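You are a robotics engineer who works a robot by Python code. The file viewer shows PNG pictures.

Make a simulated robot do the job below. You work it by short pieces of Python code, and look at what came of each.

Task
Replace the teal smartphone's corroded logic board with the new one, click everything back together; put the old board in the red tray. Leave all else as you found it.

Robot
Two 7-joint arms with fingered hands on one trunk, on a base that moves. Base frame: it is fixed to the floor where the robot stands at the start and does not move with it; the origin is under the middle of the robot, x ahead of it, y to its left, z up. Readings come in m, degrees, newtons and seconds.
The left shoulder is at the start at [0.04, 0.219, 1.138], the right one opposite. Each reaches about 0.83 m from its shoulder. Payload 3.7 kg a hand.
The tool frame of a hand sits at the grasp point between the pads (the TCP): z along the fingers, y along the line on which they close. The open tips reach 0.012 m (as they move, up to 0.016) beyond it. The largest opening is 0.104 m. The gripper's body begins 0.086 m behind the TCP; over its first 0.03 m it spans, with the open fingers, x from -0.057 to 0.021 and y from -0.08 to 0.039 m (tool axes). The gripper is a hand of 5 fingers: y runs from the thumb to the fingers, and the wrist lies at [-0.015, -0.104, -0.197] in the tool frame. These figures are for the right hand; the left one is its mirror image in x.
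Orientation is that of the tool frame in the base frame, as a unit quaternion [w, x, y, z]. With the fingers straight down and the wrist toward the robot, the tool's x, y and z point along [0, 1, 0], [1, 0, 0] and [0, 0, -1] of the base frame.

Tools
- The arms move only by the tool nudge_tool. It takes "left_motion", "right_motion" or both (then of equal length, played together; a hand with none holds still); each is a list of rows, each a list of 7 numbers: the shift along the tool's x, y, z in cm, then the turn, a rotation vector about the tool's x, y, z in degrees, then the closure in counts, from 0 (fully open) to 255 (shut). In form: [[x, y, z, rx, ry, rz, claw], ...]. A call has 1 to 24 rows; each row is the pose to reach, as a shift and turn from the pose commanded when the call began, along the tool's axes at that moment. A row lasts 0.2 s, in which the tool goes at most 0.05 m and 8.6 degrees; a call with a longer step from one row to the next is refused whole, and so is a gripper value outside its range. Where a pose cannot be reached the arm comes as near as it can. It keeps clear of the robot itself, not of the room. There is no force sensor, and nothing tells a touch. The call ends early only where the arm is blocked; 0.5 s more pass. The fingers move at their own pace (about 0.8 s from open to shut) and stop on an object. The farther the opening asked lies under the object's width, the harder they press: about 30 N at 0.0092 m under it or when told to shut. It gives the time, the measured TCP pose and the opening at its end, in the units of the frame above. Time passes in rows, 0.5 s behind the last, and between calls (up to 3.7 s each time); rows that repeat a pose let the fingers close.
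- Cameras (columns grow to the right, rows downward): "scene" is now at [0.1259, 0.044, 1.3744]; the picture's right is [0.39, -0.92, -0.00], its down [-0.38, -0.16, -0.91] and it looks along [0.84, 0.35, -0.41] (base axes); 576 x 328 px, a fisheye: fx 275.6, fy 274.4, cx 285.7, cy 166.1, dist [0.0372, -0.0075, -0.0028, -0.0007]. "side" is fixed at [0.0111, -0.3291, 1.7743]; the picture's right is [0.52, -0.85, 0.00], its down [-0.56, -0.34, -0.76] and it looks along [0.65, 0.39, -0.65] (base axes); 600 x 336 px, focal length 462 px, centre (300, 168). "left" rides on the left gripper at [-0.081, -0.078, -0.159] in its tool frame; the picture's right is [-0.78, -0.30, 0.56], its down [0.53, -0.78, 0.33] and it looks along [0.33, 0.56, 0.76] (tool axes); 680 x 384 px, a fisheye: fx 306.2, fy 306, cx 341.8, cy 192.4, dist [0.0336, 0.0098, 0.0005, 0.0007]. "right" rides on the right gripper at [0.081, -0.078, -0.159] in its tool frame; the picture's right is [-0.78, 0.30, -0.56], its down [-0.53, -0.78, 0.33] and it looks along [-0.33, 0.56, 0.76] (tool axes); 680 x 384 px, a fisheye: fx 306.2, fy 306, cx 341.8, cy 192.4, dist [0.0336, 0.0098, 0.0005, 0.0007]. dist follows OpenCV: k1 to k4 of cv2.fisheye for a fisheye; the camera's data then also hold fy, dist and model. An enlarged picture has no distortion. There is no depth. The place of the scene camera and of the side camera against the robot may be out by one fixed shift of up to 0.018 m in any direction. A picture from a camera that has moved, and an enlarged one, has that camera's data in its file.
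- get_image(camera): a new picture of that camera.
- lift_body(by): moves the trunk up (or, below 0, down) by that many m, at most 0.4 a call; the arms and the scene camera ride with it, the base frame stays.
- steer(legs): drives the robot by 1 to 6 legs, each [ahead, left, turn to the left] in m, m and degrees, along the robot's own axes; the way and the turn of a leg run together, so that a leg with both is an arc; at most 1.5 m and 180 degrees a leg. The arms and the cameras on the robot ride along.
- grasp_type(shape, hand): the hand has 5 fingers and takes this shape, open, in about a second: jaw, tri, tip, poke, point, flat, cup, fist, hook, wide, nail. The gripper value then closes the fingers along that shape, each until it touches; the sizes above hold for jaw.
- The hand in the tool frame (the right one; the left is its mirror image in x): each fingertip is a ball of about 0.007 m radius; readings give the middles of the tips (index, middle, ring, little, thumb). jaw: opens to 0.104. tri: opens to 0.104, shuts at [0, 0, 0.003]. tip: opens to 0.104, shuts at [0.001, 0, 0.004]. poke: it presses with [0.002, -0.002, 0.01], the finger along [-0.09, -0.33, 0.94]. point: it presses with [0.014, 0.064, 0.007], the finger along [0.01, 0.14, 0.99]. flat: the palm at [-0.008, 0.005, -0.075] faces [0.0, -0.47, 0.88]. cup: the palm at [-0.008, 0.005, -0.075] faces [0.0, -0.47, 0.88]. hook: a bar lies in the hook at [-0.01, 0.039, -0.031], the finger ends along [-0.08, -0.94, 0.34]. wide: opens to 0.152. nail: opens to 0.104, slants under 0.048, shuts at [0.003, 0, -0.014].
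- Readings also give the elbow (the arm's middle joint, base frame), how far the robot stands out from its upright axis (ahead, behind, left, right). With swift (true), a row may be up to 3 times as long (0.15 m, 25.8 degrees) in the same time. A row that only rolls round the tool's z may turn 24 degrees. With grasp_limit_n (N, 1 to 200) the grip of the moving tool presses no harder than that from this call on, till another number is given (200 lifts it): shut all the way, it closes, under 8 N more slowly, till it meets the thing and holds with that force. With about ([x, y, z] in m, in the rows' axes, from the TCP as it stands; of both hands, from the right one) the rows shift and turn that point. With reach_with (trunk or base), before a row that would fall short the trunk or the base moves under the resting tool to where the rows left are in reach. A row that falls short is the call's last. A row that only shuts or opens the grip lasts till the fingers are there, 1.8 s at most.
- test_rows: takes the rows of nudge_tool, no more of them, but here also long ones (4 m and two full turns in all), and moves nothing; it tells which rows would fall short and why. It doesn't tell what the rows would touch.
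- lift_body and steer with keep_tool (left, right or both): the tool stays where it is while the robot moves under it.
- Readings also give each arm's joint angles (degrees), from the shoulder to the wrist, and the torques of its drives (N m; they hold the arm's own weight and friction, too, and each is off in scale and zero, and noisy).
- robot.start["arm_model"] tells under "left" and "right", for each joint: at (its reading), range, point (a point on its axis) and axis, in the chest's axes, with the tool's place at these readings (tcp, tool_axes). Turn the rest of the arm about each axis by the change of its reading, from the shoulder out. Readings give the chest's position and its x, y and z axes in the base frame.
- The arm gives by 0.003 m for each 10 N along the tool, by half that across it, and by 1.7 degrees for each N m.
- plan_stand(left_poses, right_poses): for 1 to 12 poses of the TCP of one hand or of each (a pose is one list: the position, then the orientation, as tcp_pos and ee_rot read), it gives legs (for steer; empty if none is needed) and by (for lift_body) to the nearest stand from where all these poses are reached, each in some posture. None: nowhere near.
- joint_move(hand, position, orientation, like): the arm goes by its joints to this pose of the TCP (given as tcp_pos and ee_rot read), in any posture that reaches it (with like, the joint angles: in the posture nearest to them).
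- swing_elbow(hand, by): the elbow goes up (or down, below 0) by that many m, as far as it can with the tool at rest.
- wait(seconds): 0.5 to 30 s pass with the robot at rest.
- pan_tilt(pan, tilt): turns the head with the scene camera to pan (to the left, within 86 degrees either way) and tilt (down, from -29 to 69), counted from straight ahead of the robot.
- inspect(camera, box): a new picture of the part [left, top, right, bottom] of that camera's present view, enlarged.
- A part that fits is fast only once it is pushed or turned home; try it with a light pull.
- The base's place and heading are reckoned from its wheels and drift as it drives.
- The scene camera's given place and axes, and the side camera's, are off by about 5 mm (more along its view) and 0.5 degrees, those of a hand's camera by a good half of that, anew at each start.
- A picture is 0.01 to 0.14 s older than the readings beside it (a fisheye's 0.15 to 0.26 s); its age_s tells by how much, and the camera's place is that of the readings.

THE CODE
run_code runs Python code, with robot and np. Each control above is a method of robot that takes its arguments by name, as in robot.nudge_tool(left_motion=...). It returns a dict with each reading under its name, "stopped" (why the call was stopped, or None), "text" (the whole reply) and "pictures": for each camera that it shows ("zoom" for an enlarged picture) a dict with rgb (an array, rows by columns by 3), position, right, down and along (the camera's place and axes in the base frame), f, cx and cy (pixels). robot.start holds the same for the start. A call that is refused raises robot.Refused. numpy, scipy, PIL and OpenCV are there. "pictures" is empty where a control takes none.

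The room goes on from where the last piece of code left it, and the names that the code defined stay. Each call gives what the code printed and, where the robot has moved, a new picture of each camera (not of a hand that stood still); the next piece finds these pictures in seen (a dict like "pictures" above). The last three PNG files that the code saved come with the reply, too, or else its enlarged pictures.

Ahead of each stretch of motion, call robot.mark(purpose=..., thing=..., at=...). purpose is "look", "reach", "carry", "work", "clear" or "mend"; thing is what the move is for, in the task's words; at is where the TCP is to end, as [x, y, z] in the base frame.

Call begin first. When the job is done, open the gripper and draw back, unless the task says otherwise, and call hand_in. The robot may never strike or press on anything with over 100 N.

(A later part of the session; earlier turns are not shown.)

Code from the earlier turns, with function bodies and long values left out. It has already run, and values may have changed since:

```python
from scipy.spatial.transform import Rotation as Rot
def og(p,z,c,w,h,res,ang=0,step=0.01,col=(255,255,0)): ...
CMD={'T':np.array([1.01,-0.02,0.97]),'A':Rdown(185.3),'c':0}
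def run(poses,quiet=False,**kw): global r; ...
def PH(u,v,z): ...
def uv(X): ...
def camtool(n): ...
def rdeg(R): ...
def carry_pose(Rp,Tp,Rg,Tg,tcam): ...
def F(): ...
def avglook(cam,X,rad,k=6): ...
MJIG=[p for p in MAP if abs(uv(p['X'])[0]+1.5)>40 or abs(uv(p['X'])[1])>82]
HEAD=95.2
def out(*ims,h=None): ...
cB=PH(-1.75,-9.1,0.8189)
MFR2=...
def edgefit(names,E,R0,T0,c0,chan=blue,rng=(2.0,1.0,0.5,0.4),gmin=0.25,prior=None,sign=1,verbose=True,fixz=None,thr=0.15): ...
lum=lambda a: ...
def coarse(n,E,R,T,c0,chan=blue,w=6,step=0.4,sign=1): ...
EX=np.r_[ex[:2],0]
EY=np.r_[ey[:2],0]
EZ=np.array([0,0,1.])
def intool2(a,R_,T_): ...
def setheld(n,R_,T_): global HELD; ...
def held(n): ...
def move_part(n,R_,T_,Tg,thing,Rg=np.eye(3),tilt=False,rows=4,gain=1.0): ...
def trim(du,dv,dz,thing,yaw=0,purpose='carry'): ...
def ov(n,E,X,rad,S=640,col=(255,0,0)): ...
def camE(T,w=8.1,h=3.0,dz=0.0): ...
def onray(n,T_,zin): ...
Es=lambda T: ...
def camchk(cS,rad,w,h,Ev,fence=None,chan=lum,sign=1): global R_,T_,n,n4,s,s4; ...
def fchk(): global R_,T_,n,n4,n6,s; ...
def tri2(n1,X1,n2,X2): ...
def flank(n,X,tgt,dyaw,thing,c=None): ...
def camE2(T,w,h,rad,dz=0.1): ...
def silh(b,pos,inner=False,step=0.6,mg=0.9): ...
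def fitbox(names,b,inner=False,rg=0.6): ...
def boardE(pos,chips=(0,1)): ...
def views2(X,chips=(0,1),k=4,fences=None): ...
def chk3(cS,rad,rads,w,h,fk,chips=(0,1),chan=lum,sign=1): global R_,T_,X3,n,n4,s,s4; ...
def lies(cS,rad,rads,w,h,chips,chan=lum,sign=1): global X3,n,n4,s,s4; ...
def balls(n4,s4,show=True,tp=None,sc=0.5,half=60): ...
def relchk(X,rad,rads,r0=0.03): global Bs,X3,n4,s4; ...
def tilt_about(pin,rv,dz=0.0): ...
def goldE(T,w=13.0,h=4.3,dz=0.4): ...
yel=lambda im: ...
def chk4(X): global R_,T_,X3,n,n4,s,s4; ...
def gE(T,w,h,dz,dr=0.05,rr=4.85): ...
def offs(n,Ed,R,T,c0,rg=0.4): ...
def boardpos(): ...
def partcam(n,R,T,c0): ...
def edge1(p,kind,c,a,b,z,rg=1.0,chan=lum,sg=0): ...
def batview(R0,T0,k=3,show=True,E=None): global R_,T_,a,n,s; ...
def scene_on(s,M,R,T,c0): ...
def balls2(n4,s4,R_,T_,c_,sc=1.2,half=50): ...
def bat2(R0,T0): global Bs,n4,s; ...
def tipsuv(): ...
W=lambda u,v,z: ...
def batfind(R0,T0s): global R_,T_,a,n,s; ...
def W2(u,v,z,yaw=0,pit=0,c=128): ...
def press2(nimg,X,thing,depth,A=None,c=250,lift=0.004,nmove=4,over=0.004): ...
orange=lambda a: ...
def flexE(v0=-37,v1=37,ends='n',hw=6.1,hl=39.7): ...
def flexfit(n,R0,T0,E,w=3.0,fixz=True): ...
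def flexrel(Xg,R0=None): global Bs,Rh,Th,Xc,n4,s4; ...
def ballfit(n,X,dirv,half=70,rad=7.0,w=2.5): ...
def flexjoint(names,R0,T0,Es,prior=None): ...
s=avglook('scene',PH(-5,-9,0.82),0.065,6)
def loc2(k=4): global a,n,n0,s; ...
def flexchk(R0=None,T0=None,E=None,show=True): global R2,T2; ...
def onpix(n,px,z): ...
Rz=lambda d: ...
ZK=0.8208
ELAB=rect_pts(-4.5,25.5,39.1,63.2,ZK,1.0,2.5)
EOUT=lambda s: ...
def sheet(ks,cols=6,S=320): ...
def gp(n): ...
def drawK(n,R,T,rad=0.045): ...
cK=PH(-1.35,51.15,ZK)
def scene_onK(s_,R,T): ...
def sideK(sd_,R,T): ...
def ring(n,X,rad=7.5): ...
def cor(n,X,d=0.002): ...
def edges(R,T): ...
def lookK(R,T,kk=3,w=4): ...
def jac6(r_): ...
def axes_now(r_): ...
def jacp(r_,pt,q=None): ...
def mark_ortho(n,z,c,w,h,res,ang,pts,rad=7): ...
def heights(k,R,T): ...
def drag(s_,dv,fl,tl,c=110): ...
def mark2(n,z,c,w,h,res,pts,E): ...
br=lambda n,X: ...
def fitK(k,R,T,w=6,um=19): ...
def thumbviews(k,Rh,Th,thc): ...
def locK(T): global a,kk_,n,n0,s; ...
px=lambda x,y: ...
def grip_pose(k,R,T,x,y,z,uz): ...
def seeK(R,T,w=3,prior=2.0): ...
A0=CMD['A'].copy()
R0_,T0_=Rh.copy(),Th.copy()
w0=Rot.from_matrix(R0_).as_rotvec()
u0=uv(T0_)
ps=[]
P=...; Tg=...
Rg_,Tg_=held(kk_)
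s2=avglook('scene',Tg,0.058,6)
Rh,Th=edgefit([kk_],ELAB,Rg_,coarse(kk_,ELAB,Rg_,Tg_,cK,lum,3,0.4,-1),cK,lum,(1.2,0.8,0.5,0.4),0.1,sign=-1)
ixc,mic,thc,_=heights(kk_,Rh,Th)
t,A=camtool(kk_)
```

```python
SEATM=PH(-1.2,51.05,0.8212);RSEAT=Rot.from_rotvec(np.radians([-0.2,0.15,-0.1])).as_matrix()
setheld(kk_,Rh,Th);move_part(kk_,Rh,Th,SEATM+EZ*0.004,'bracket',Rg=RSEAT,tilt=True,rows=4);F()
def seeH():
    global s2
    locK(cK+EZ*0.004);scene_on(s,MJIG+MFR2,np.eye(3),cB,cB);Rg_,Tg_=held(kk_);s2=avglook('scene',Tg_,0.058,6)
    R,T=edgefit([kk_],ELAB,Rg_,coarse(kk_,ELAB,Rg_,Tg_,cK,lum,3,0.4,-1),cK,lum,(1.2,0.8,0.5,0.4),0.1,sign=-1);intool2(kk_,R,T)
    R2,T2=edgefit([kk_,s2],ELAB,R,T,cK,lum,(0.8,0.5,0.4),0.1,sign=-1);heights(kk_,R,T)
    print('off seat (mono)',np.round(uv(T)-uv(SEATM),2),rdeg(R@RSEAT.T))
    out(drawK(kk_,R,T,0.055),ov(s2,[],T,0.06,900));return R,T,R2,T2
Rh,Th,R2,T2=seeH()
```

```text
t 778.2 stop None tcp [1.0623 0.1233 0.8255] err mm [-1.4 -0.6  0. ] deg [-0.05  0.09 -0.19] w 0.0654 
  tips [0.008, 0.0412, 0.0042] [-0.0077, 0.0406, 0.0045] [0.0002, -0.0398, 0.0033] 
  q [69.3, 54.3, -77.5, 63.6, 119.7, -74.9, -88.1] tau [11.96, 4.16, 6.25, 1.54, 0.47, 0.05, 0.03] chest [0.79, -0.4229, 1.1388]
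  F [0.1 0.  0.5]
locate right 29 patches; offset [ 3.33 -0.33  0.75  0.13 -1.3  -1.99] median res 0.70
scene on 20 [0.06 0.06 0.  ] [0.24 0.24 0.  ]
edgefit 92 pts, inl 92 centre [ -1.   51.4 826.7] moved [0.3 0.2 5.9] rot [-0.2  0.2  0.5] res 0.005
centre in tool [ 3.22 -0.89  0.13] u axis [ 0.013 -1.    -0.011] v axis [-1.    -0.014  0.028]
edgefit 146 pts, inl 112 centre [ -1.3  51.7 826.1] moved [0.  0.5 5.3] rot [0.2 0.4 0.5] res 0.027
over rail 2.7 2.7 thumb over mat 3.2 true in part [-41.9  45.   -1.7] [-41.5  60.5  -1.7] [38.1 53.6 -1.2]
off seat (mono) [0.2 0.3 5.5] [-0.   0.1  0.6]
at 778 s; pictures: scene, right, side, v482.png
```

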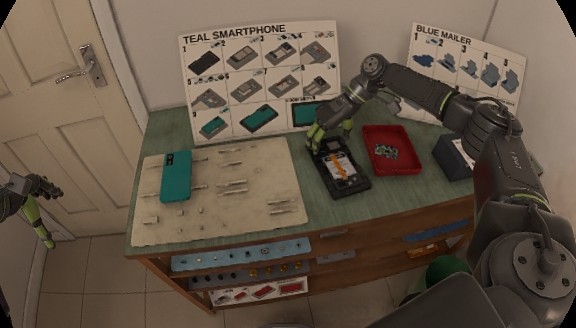

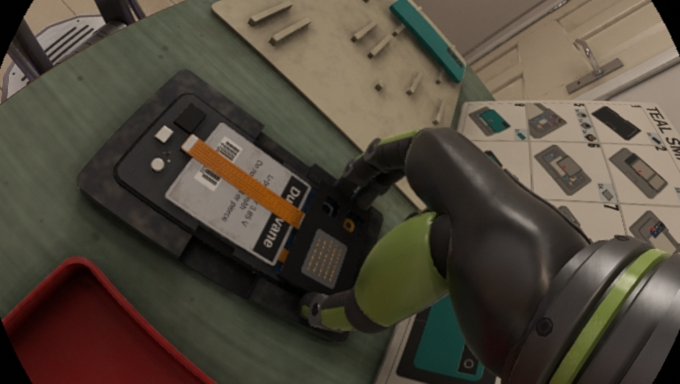

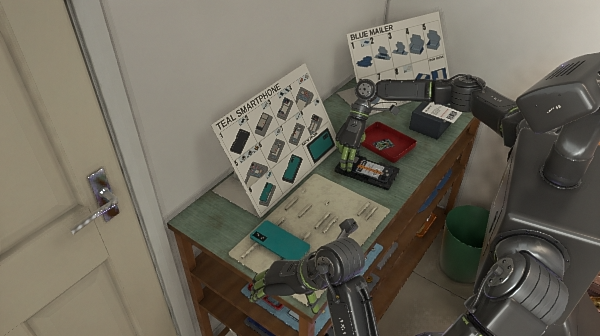

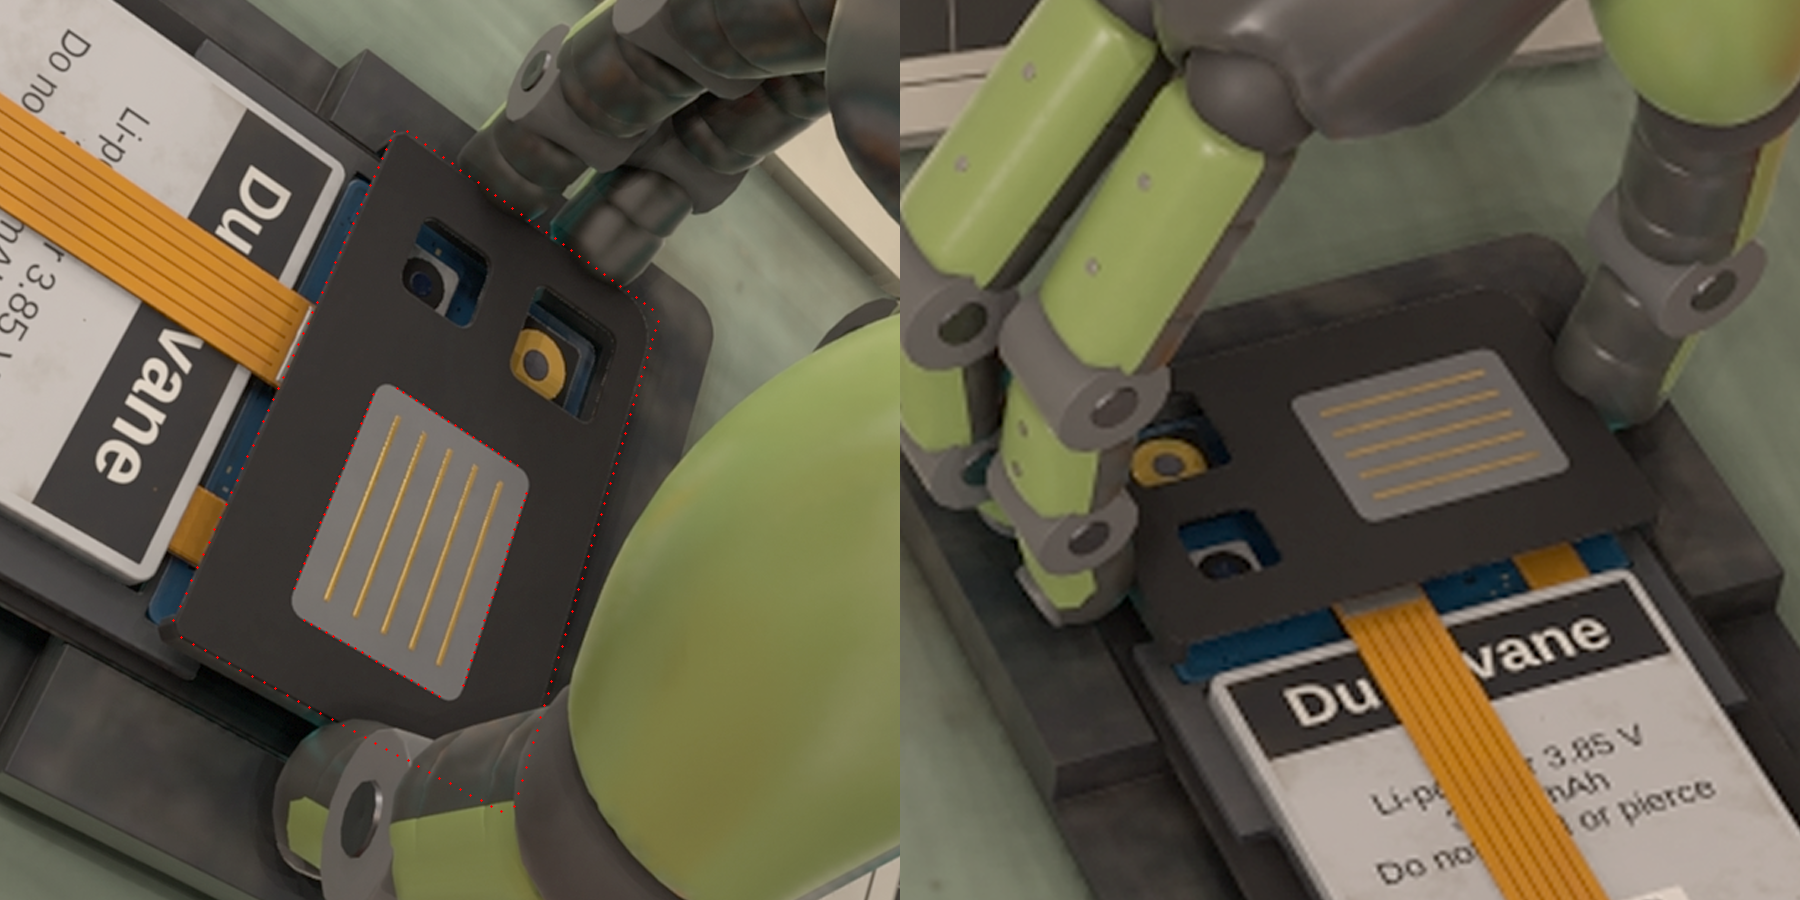

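```python
P0=CMD['T'].copy();A2=Rz(-0.4)@CMD['A'];P=P0+(-EX*0.15-EY*0.4-EZ*2.9)/1000
robot.mark(purpose='carry',thing='bracket',at=[float(x) for x in P])
run([(P0+(P-P0)*[1,1,0.4],A2,125),(P0+(P-P0)*[1,1,0.8],A2,125),(P,A2,125)]);F()
Rh,Th,R2,T2=seeH()
```

```text
t 778.9 stop None tcp [1.0621 0.1234 0.8252] err mm [-1.4 -0.   2.6] deg [-0.13 -0.15 -0.12] w 0.0654 
  tips [0.008, 0.0412, 0.0042] [-0.0077, 0.0406, 0.0045] [0.0002, -0.0398, 0.0033] 
  q [69.2, 54.4, -77.5, 63.8, 119.5, -74.5, -87.6] tau [9.49, 3.33, 5.23, 0.94, 0.26, 0.26, -0.01] chest [0.7899, -0.4234, 1.1389]
  F [-1.2  0.8 -4.1]
locate right 31 patches; offset [ 2.94 -1.44  2.36  3.7  -2.73 -3.34] median res 0.67
scene on 22 [0.08 0.03 0.  ] [0.35 0.47 0.  ]
edgefit 92 pts, inl 92 centre [ -0.9  51.4 824.7] moved [0.4 0.2 3.9] rot [-0.2  0.1  0.3] res 0.005
centre in tool [ 3.28 -0.95  0.13] u axis [ 0.013 -1.    -0.011] v axis [-1.    -0.014  0.028]
edgefit 184 pts, inl 164 centre [ -1.1  51.8 824. ] moved [0.2 0.6 3.2] rot [ 0.3 -0.4 -0. ] res 0.029
over rail 2.7 2.7 thumb over mat 3.2 true in part [-41.9  45.   -1.8] [-41.6  60.6  -1.7] [38.  53.6 -1.1]
off seat (mono) [0.3 0.3 3.5] [-0.  -0.   0.4]
at 779 s; pictures: scene, side, v483.png
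```

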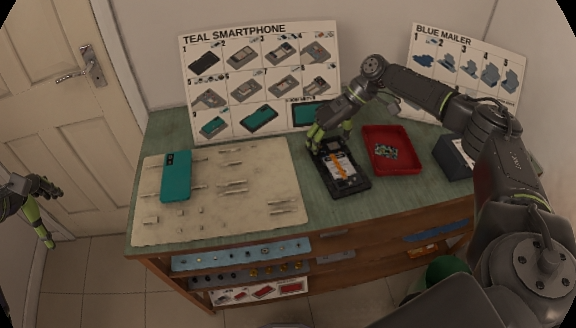

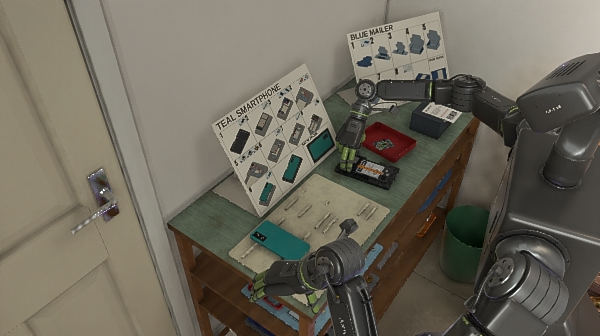

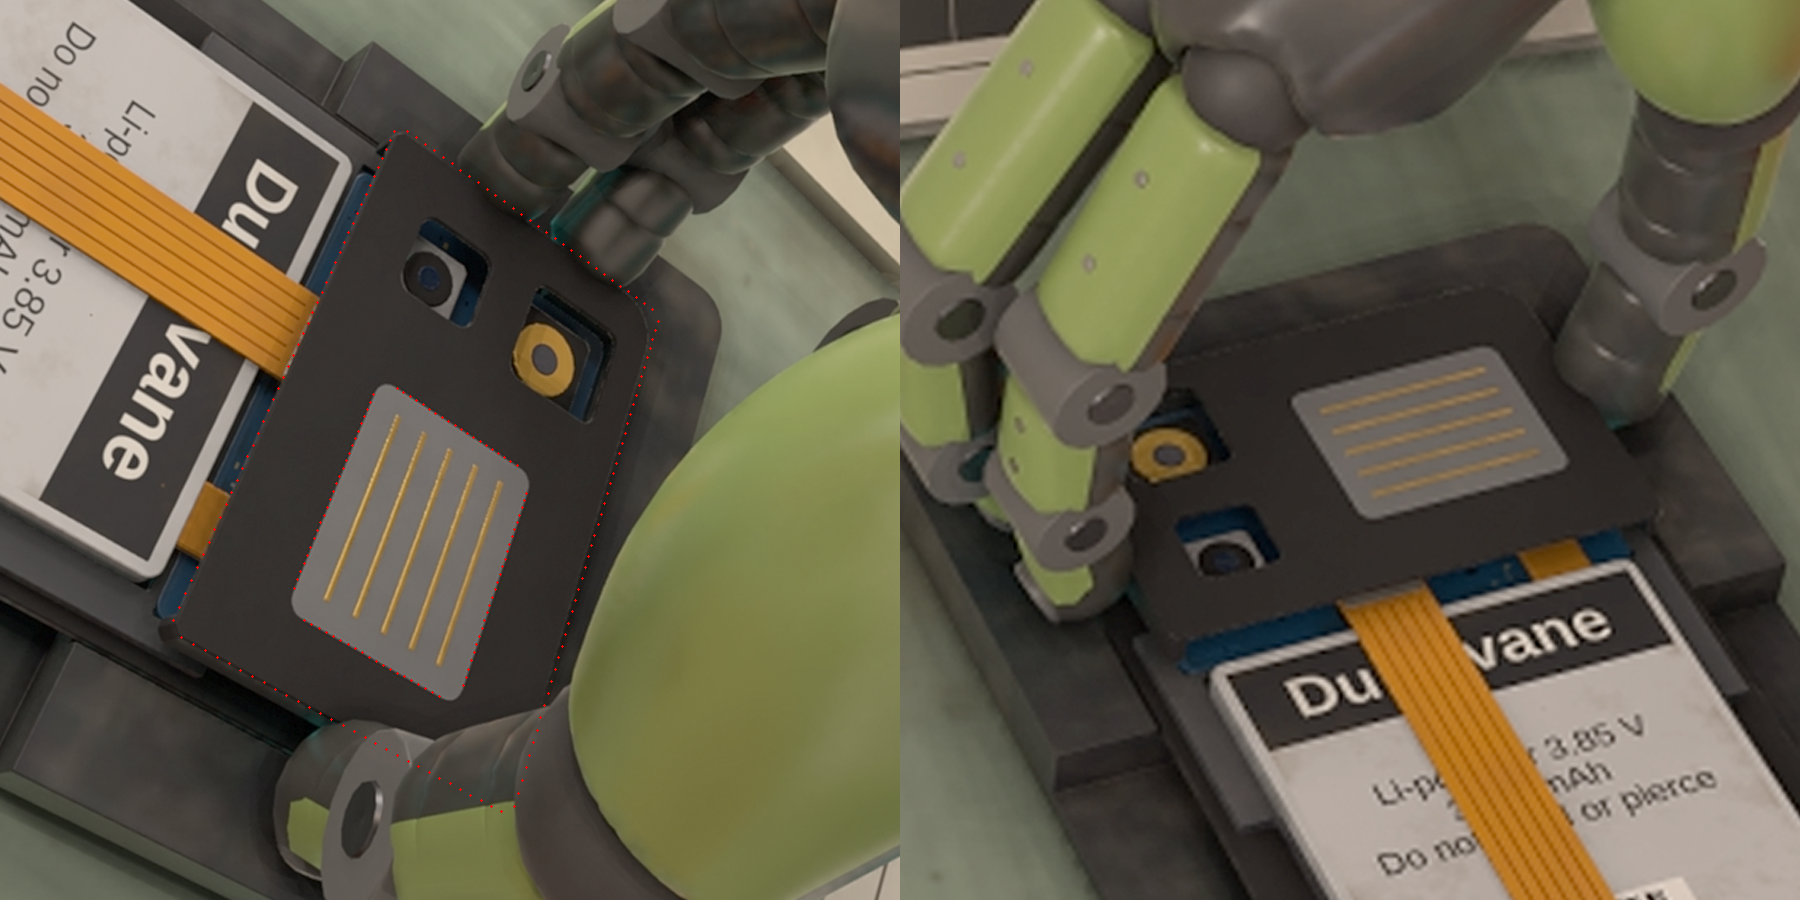

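```python
P=CMD['T']+EZ*0.0017;A0=CMD['A'].copy()
robot.mark(purpose='clear',thing='bracket',at=[float(x) for x in P])
run([(P,A0,125),(P,A0,80),(P,A0,66),(P,A0,66)]);F()
def seeS(T0=None):
    global s2
    locK(cK+EZ*0.001);scene_on(s,MJIG+MFR2,np.eye(3),cB,cB);s2=avglook('scene',cK,0.058,6)
    T0=SEATM+EZ*0.001 if T0 is None else T0
    R,T=edgefit([kk_],ELAB,np.eye(3),coarse(kk_,ELAB,np.eye(3),T0,cK,lum,3,0.4,-1),cK,lum,(1.2,0.8,0.5,0.4),0.1,sign=-1)
    R2,T2=edgefit([kk_,s2],ELAB,R,T,cK,lum,(0.8,0.5,0.4),0.1,sign=-1)
    print('off seat (mono)',np.round(uv(T)-uv(SEATM),2),rdeg(R@RSEAT.T))
    out(ov(kk_,[],T,0.055,900),ov(s2,[],T,0.06,900));return R,T,R2,T2
Rh,Th,R2,T2=seeS()
out(og(gp('z15'),ZK,PH(0,45,0.82),0.09,0.07,0.0001,HEAD,0.005),og(gp(kk_),ZK,PH(0,45,0.82),0.09,0.07,0.0001,HEAD,0.005))
```

```text
t 780.8 stop None tcp [1.0613 0.1221 0.8244] err mm [-2.2 -1.3  0.1] deg [-0.21 -0.08 -0.2 ] w 0.0766 
  tips [0.0094, 0.0459, 0.0037] [-0.008, 0.0459, 0.0035] [-0.0004, -0.0463, 0.0032] 
  q [69.1, 54.5, -77.4, 64.1, 119.6, -74.4, -87.5] tau [11.71, 4.66, 6.42, 1.48, 0.55, -0.01, -0.01] chest [0.79, -0.4229, 1.1388]
  F [ 0.1 -0.2  0.9]
locate right 33 patches; offset [ 2.64 -2.1   2.66  0.38 -1.47 -0.55] median res 0.57
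scene on 19 [0.16 0.04 0.  ] [0.26 0.2  0.  ]
edgefit 92 pts, inl 92 centre [ -1.4  50.9 822.9] moved [-0.1 -0.3  2.1] rot [-0.1  0.1  1.4] res 0.004
edgefit 184 pts, inl 166 centre [ -1.6  51.2 822.4] moved [-0.3  0.   1.6] rot [0.4 0.2 1.4] res 0.028
off seat (mono) [-0.2 -0.2  1.7] [ 0.1 -0.1  1.5]
at 781 s; pictures: scene, right, side, v484.png, v485.png
```

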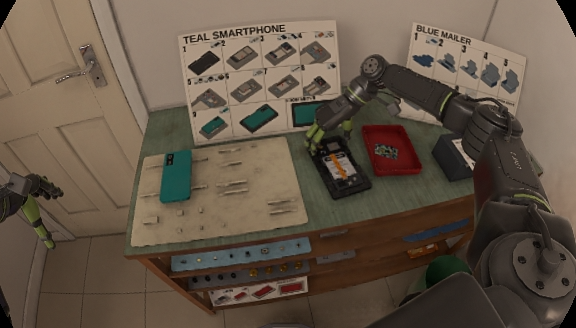

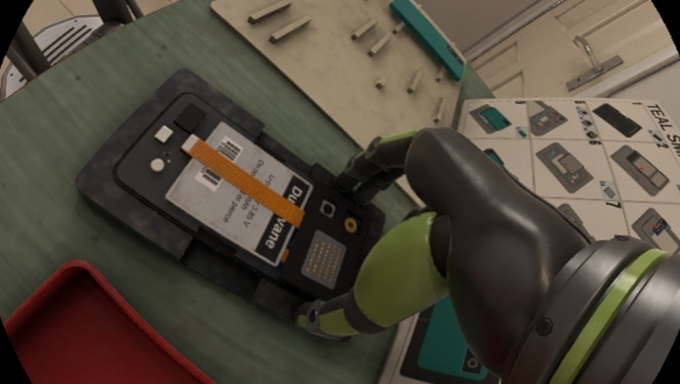

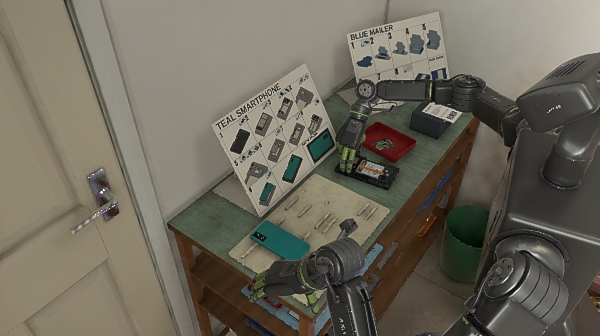

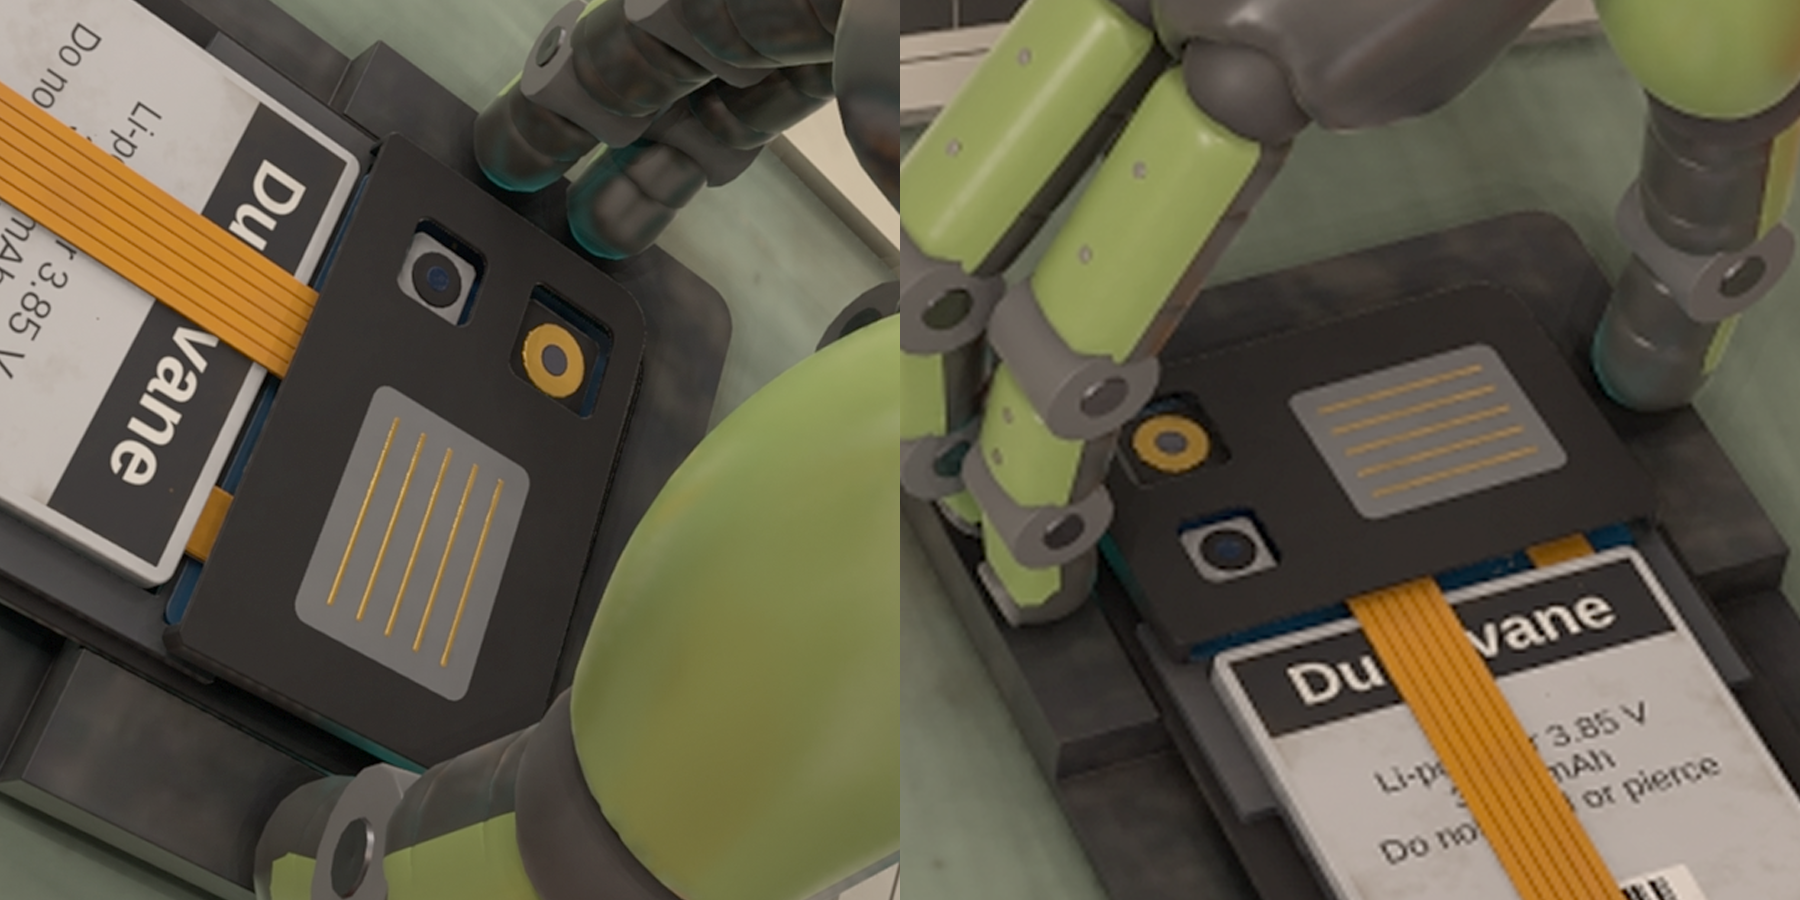

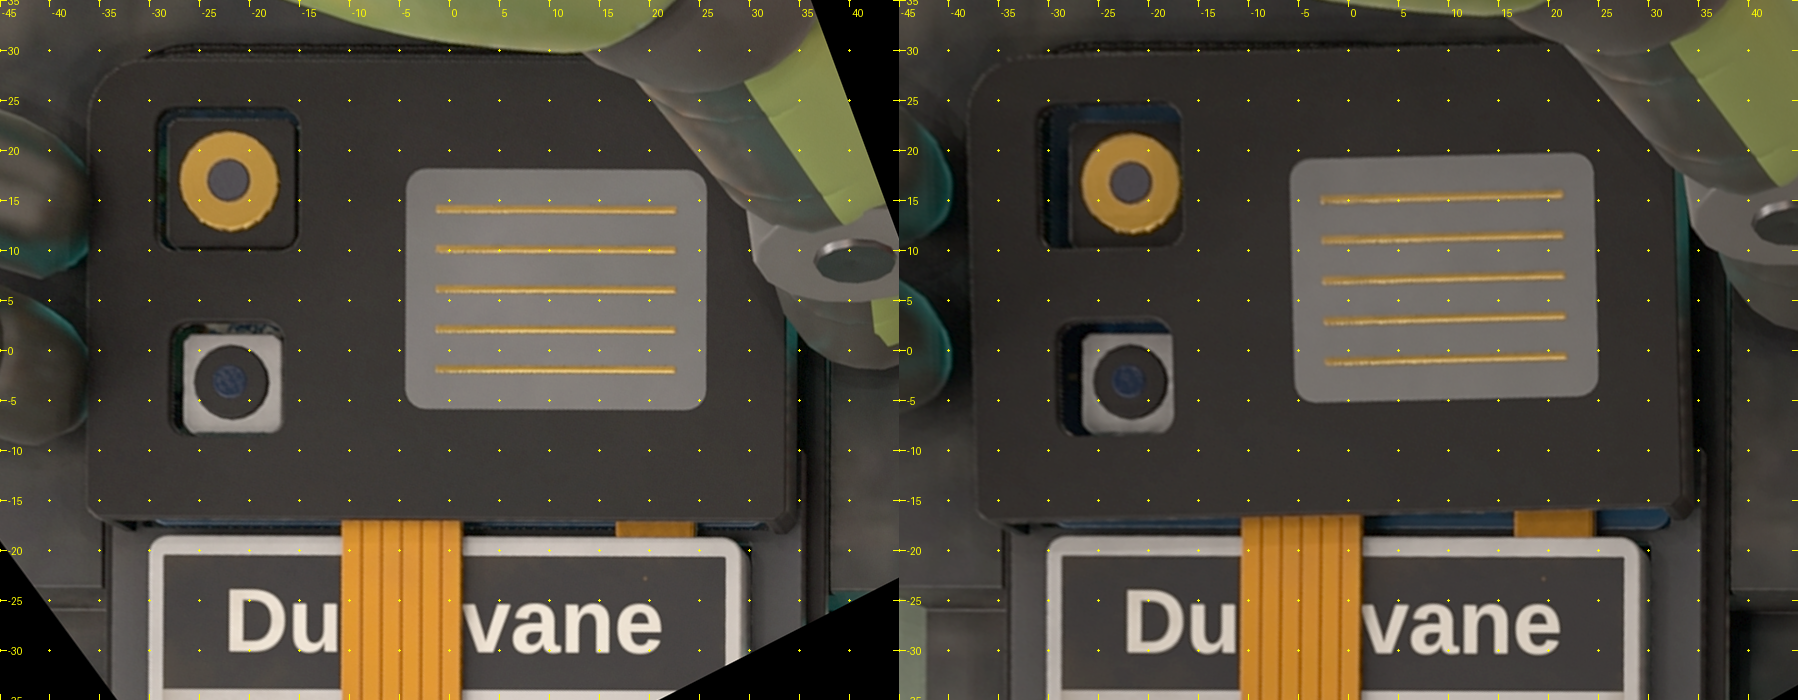

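```python
intool2(kk_,Rh,Th);heights(kk_,Rh,Th)
t,A=camtool(kk_);D=Rz(-1.5);P=Th+D@(t-Th)+(CMD['T']-t)+EX*0.0002;A2=D@CMD['A']
robot.mark(purpose='work',thing='bracket',at=[float(x) for x in P])
run([(P,A2,72),(P,A2,86),(P,A2,100),(P,A2,108),(P,A2,108)],grasp_limit_n=2);F()
Rh,Th,R2,T2=seeS(Th);intool2(kk_,Rh,Th);heights(kk_,Rh,Th)
```

```text
centre in tool [ 3.26 -0.87  1.37] u axis [-0.011 -1.    -0.012] v axis [-1.     0.01   0.026]
over rail 4.5 5.1 thumb over mat 4.4 true in part [-46.6  44.6   0.1] [-46.5  61.8   0.7] [44.6 53.1  0. ]
t 782.3 stop None tcp [1.0632 0.1227 0.8249] err mm [-0.6 -0.8  0.6] deg [-0.22 -0.06  0.01] w 0.0659 
  tips [0.0089, 0.0414, 0.0042] [-0.0082, 0.0408, 0.0041] [-0.0006, -0.0416, 0.0036] 
  q [69.0, 55.0, -77.3, 64.8, 119.5, -73.6, -86.2] tau [11.15, 4.39, 6.16, 1.28, 0.46, 0.01, -0.04] chest [0.7899, -0.4231, 1.1388]
  F [-0.  -0.  -0.2]
locate right 32 patches; offset [ 1.85 -0.74  0.75 -0.74 -0.36 -1.05] median res 0.82
scene on 22 [0.08 0.09 0.  ] [0.35 0.35 0.  ]
edgefit 92 pts, inl 92 centre [ -0.4  50.7 822.8] moved [ 0.9 -0.5  2. ] rot [-0.2  0.1  0.4] res 0.005
edgefit 184 pts, inl 182 centre [ -0.5  50.9 822.4] moved [ 0.8 -0.3  1.6] rot [ 0.2 -0.4  0.2] res 0.031
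off seat (mono) [ 0.8 -0.4  1.6] [ 0.  -0.1  0.5]
centre in tool [ 3.31 -1.12  1.78] u axis [-0.016 -1.    -0.012] v axis [-1.     0.016  0.025]
over rail 4.4 4.8 thumb over mat 4.5 true in part [-42.4  45.3   0. ] [-41.6  62.2   0.4] [39.7 53.2  0.1]
at 782 s; pictures: scene, right, side, v486.png
```

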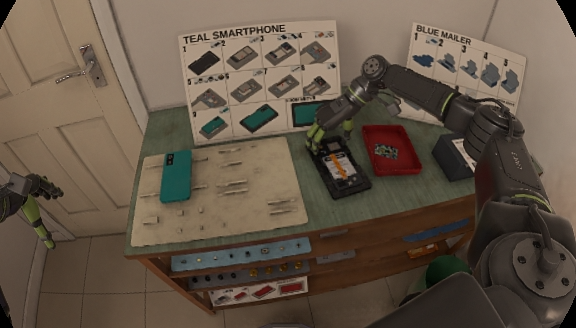

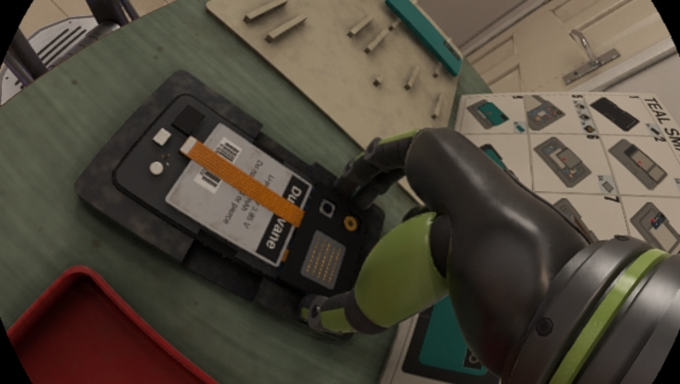

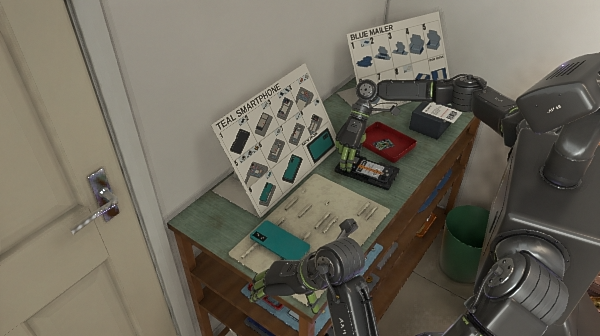

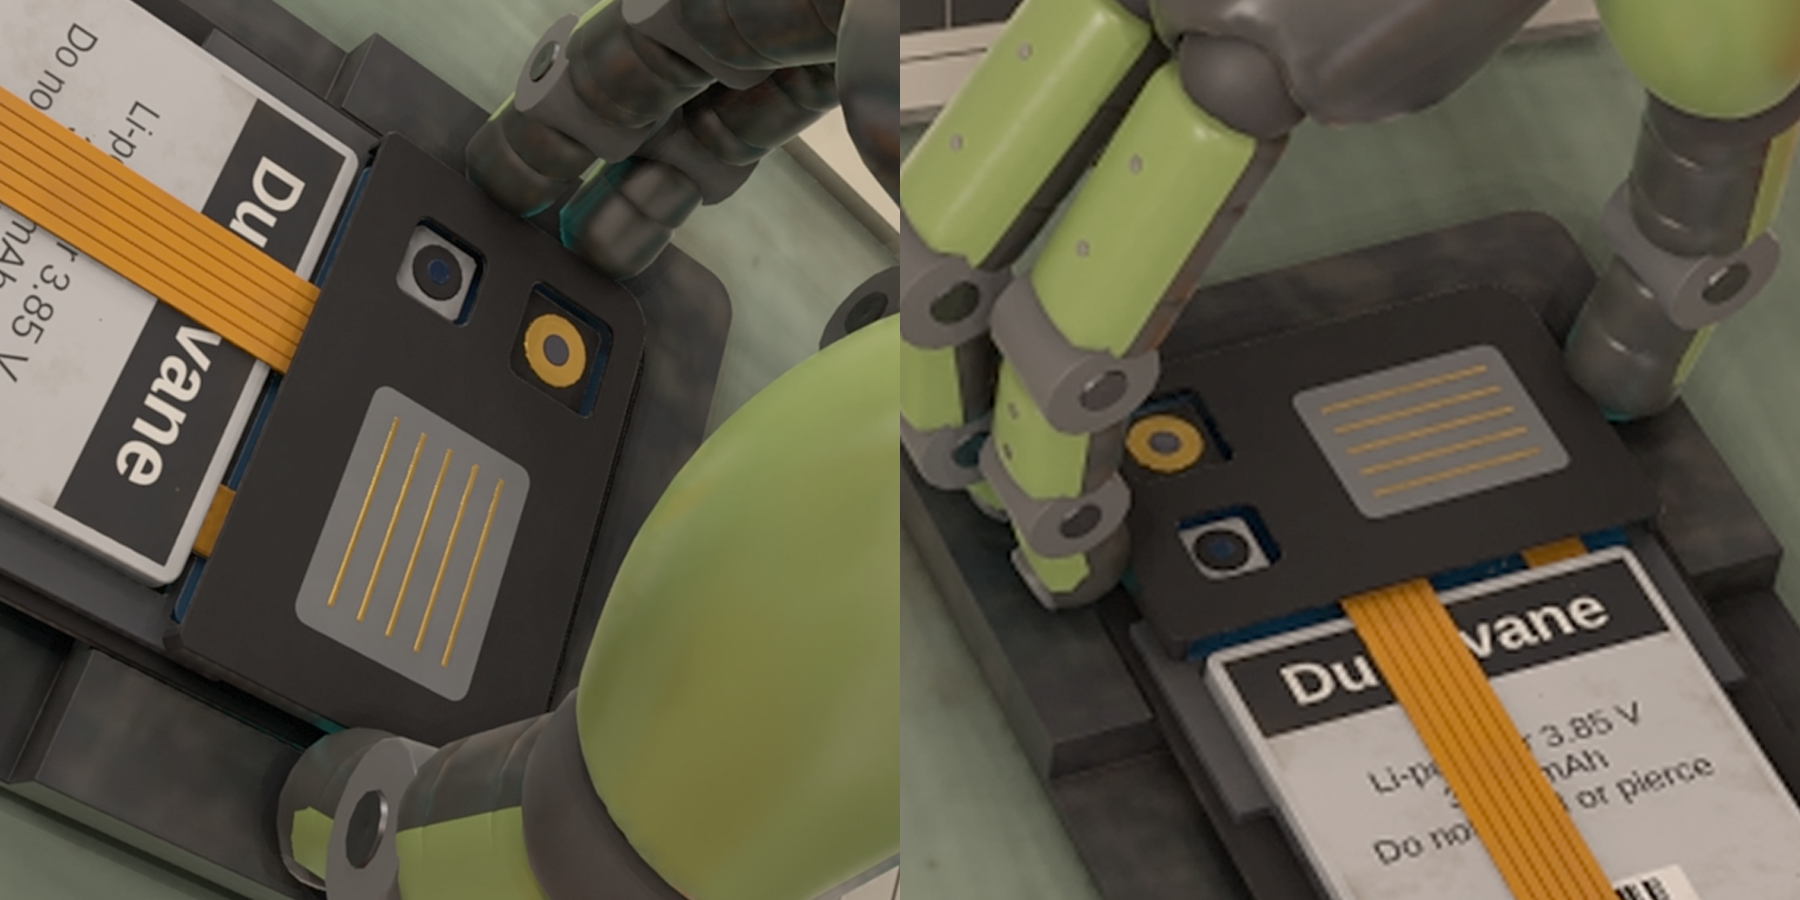

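```python
trim(-0.9,0.4,-0.2,'bracket',yaw=-0.4,purpose='work');F()
Rh,Th,R2,T2=seeS(Th);intool2(kk_,Rh,Th)
```

```text
t 782.8 stop None tcp [1.062  0.1226 0.824 ] err mm [-0.9 -1.2 -0.1] deg [-0.39 -0.05 -0.08] w 0.0657 
  tips [0.0082, 0.0401, 0.0051] [-0.0082, 0.0408, 0.0041] [-0.0006, -0.0416, 0.0036] 
  q [68.9, 55.0, -77.3, 65.0, 119.3, -73.1, -85.6] tau [10.28, 4.54, 5.48, 1.63, 0.38, 0.14, 0.02] chest [0.7899, -0.4233, 1.1389]
  F [-0.8  0.2 -2.3]
locate right 31 patches; offset [ 1.08  0.97  0.89  5.69 -1.8  -8.61] median res 0.71
scene on 20 [0.07 0.08 0.  ] [0.37 0.39 0.  ]
edgefit 92 pts, inl 92 centre [ -0.3  50.7 822.8] moved [ 1.  -0.5  2. ] rot [-0.2 -0.   0.5] res 0.005
edgefit 184 pts, inl 165 centre [ -0.4  50.9 822.4] moved [ 0.9 -0.3  1.6] rot [0.2 0.1 0.5] res 0.028
off seat (mono) [ 0.9 -0.4  1.6] [ 0.  -0.2  0.6]
centre in tool [ 3.31 -1.34  1.73] u axis [-0.018 -1.    -0.012] v axis [-1.     0.018  0.025]
at 783 s; pictures: scene, side, v487.png
```

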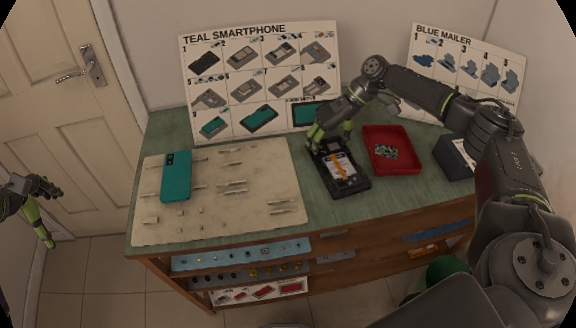

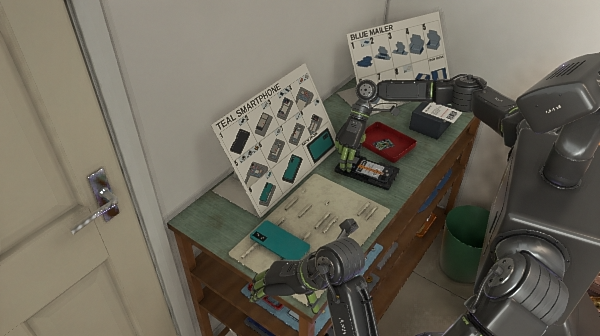

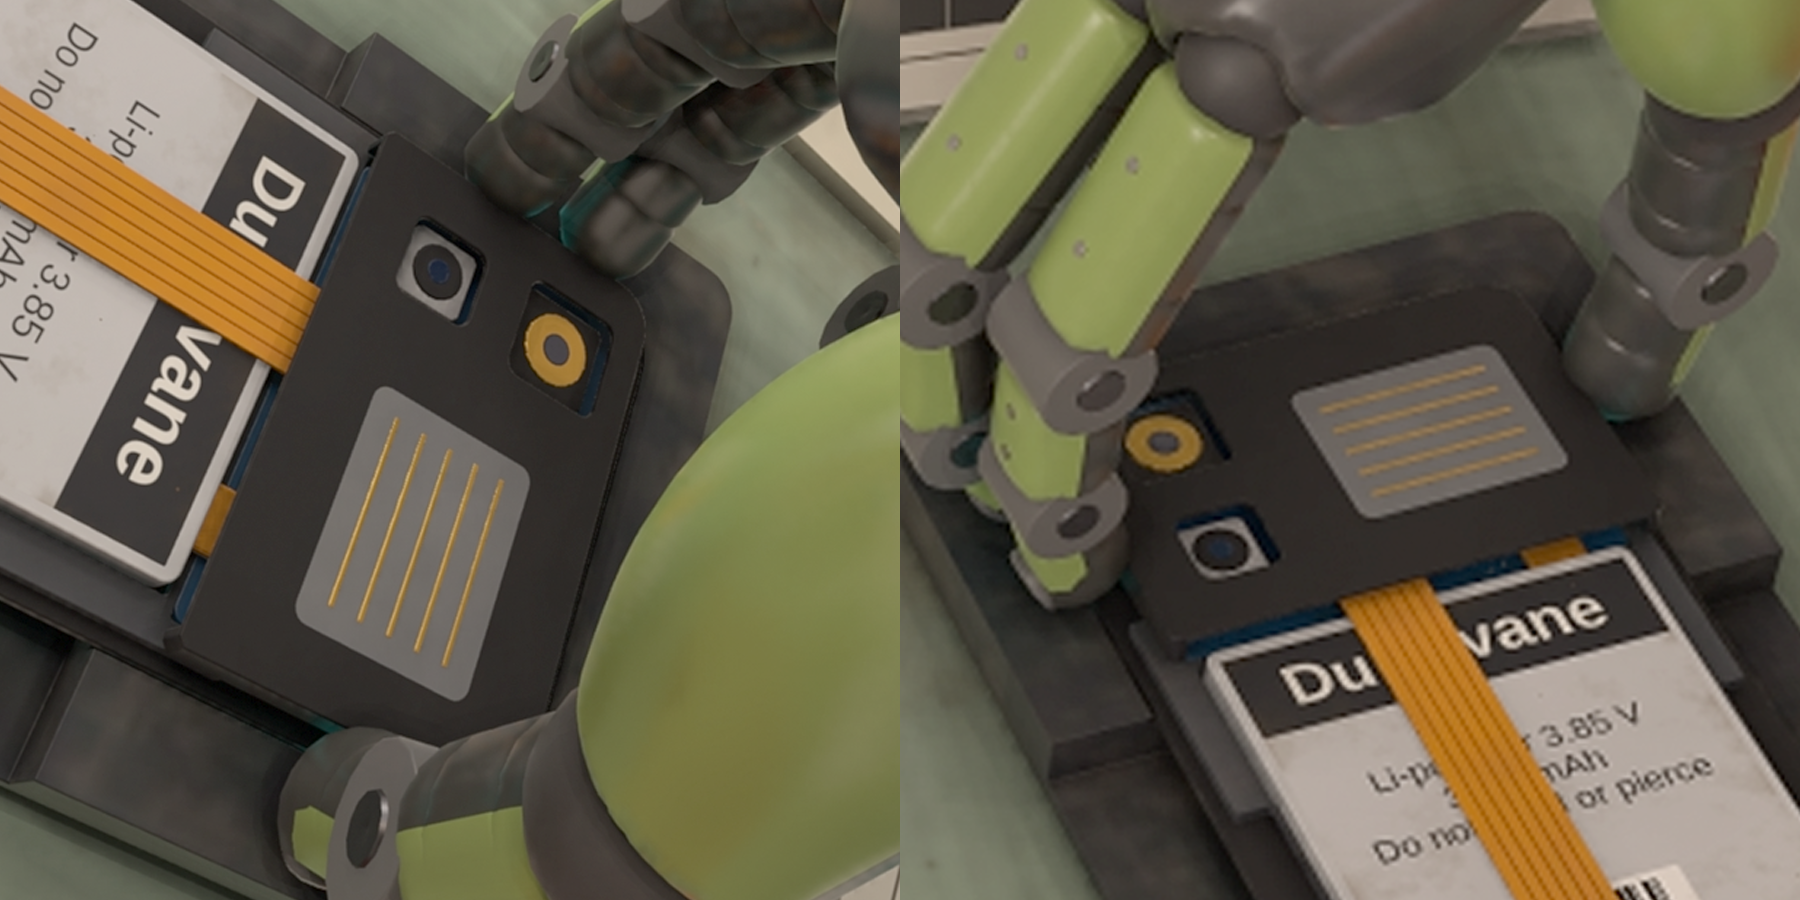

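```python
trim(-0.6,0.3,0.7,'bracket',yaw=-0.3,purpose='work');F()
Rh,Th,R2,T2=seeS(Th);intool2(kk_,Rh,Th)
```

```text
t 783.2 stop None tcp [1.0603 0.1245 0.825 ] err mm [-2.   0.4  0.2] deg [-0.39 -0.05  0.22] w 0.0657 
  tips [0.0082, 0.0401, 0.0051] [-0.0082, 0.0408, 0.0041] [-0.0006, -0.0416, 0.0036] 
  q [69.0, 55.0, -77.3, 65.1, 119.2, -73.2, -85.4] tau [11.47, 4.09, 6.77, 1.6, 0.64, 0.1, -0.02] chest [0.7901, -0.4229, 1.1388]
  F [-0.6  0.3  0.8]
locate right 32 patches; offset [ 0.84  0.    0.89 -0.88 -0.71 -1.91] median res 0.64
scene on 20 [0.1  0.05 0.  ] [0.36 0.18 0.  ]
edgefit 92 pts, inl 92 centre [ -0.6  51.1 822.7] moved [ 0.7 -0.1  1.9] rot [-0.2  0.   0.1] res 0.005
edgefit 184 pts, inl 164 centre [ -0.9  51.3 822.2] moved [0.4 0.1 1.4] rot [ 0.2 -0.6 -0.1] res 0.028
off seat (mono) [0.6 0.  1.5] [ 0.  -0.1  0.2]
centre in tool [ 3.32 -1.8   1.49] u axis [-0.02  -1.    -0.011] v axis [-0.999  0.02   0.025]
at 783 s; pictures: scene, side, v488.png
```

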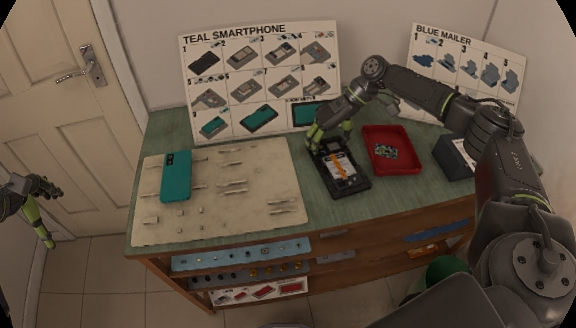

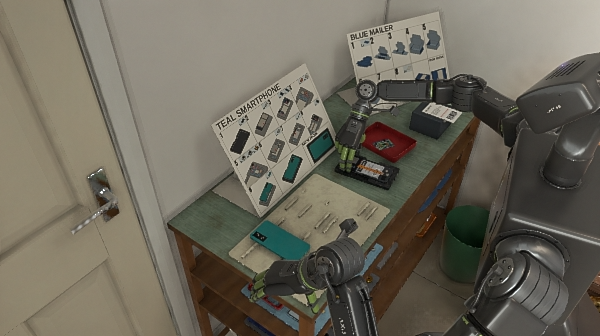

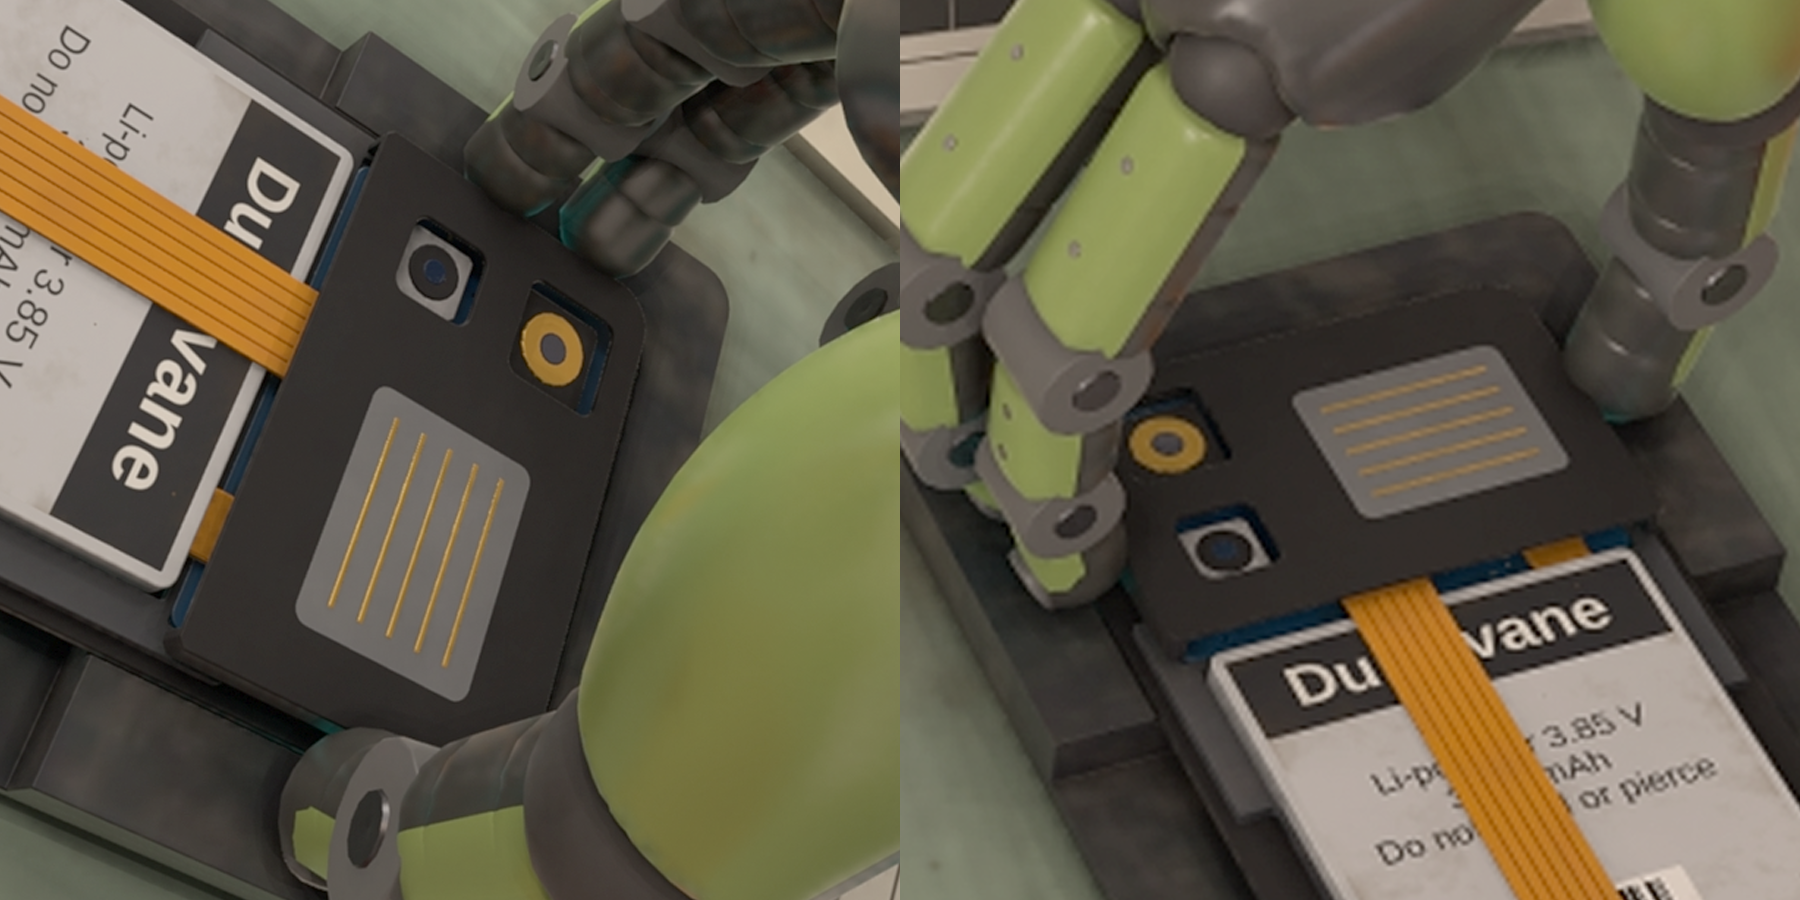

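```python
P=CMD['T']-EX*0.0002;A0=CMD['A'].copy()
robot.mark(purpose='clear',thing='bracket',at=[float(x) for x in P])
run([(P,A0,84),(P,A0,70),(P,A0,70)]);F()
Rh,Th,R2,T2=seeS(Th);intool2(kk_,Rh,Th)
```

```text
t 784.6 stop None tcp [1.0601 0.1246 0.8254] err mm [-2.   0.5  0.6] deg [-0.39  0.11  0.22] w 0.0742 
  tips [0.0085, 0.0447, 0.0041] [-0.0087, 0.045, 0.0039] [-0.0001, -0.0463, 0.0038] 
  q [69.0, 55.0, -77.2, 65.1, 119.3, -73.2, -85.4] tau [11.63, 4.45, 6.42, 1.55, 0.55, 0.04, -0.01] chest [0.79, -0.4229, 1.1388]
  F [-0.1  0.   0.6]
locate right 33 patches; offset [ 1.62 -0.47  1.12  0.15 -1.44 -1.69] median res 0.64
scene on 19 [0.08 0.   0.  ] [0.18 0.2  0.  ]
edgefit 92 pts, inl 92 centre [ -1.5  50.8 822.8] moved [-0.2 -0.4  2. ] rot [-0.1  0.1  1.2] res 0.005
edgefit 184 pts, inl 160 centre [ -1.8  51.1 822.3] moved [-0.5 -0.1  1.5] rot [ 0.2 -0.5  0.9] res 0.035
off seat (mono) [-0.3 -0.3  1.6] [ 0.1 -0.   1.3]
centre in tool [ 3.93 -2.01  2.2 ] u axis [-0.039 -0.999 -0.011] v axis [-0.999  0.039  0.024]
at 785 s; pictures: scene, right, side, v489.png
```

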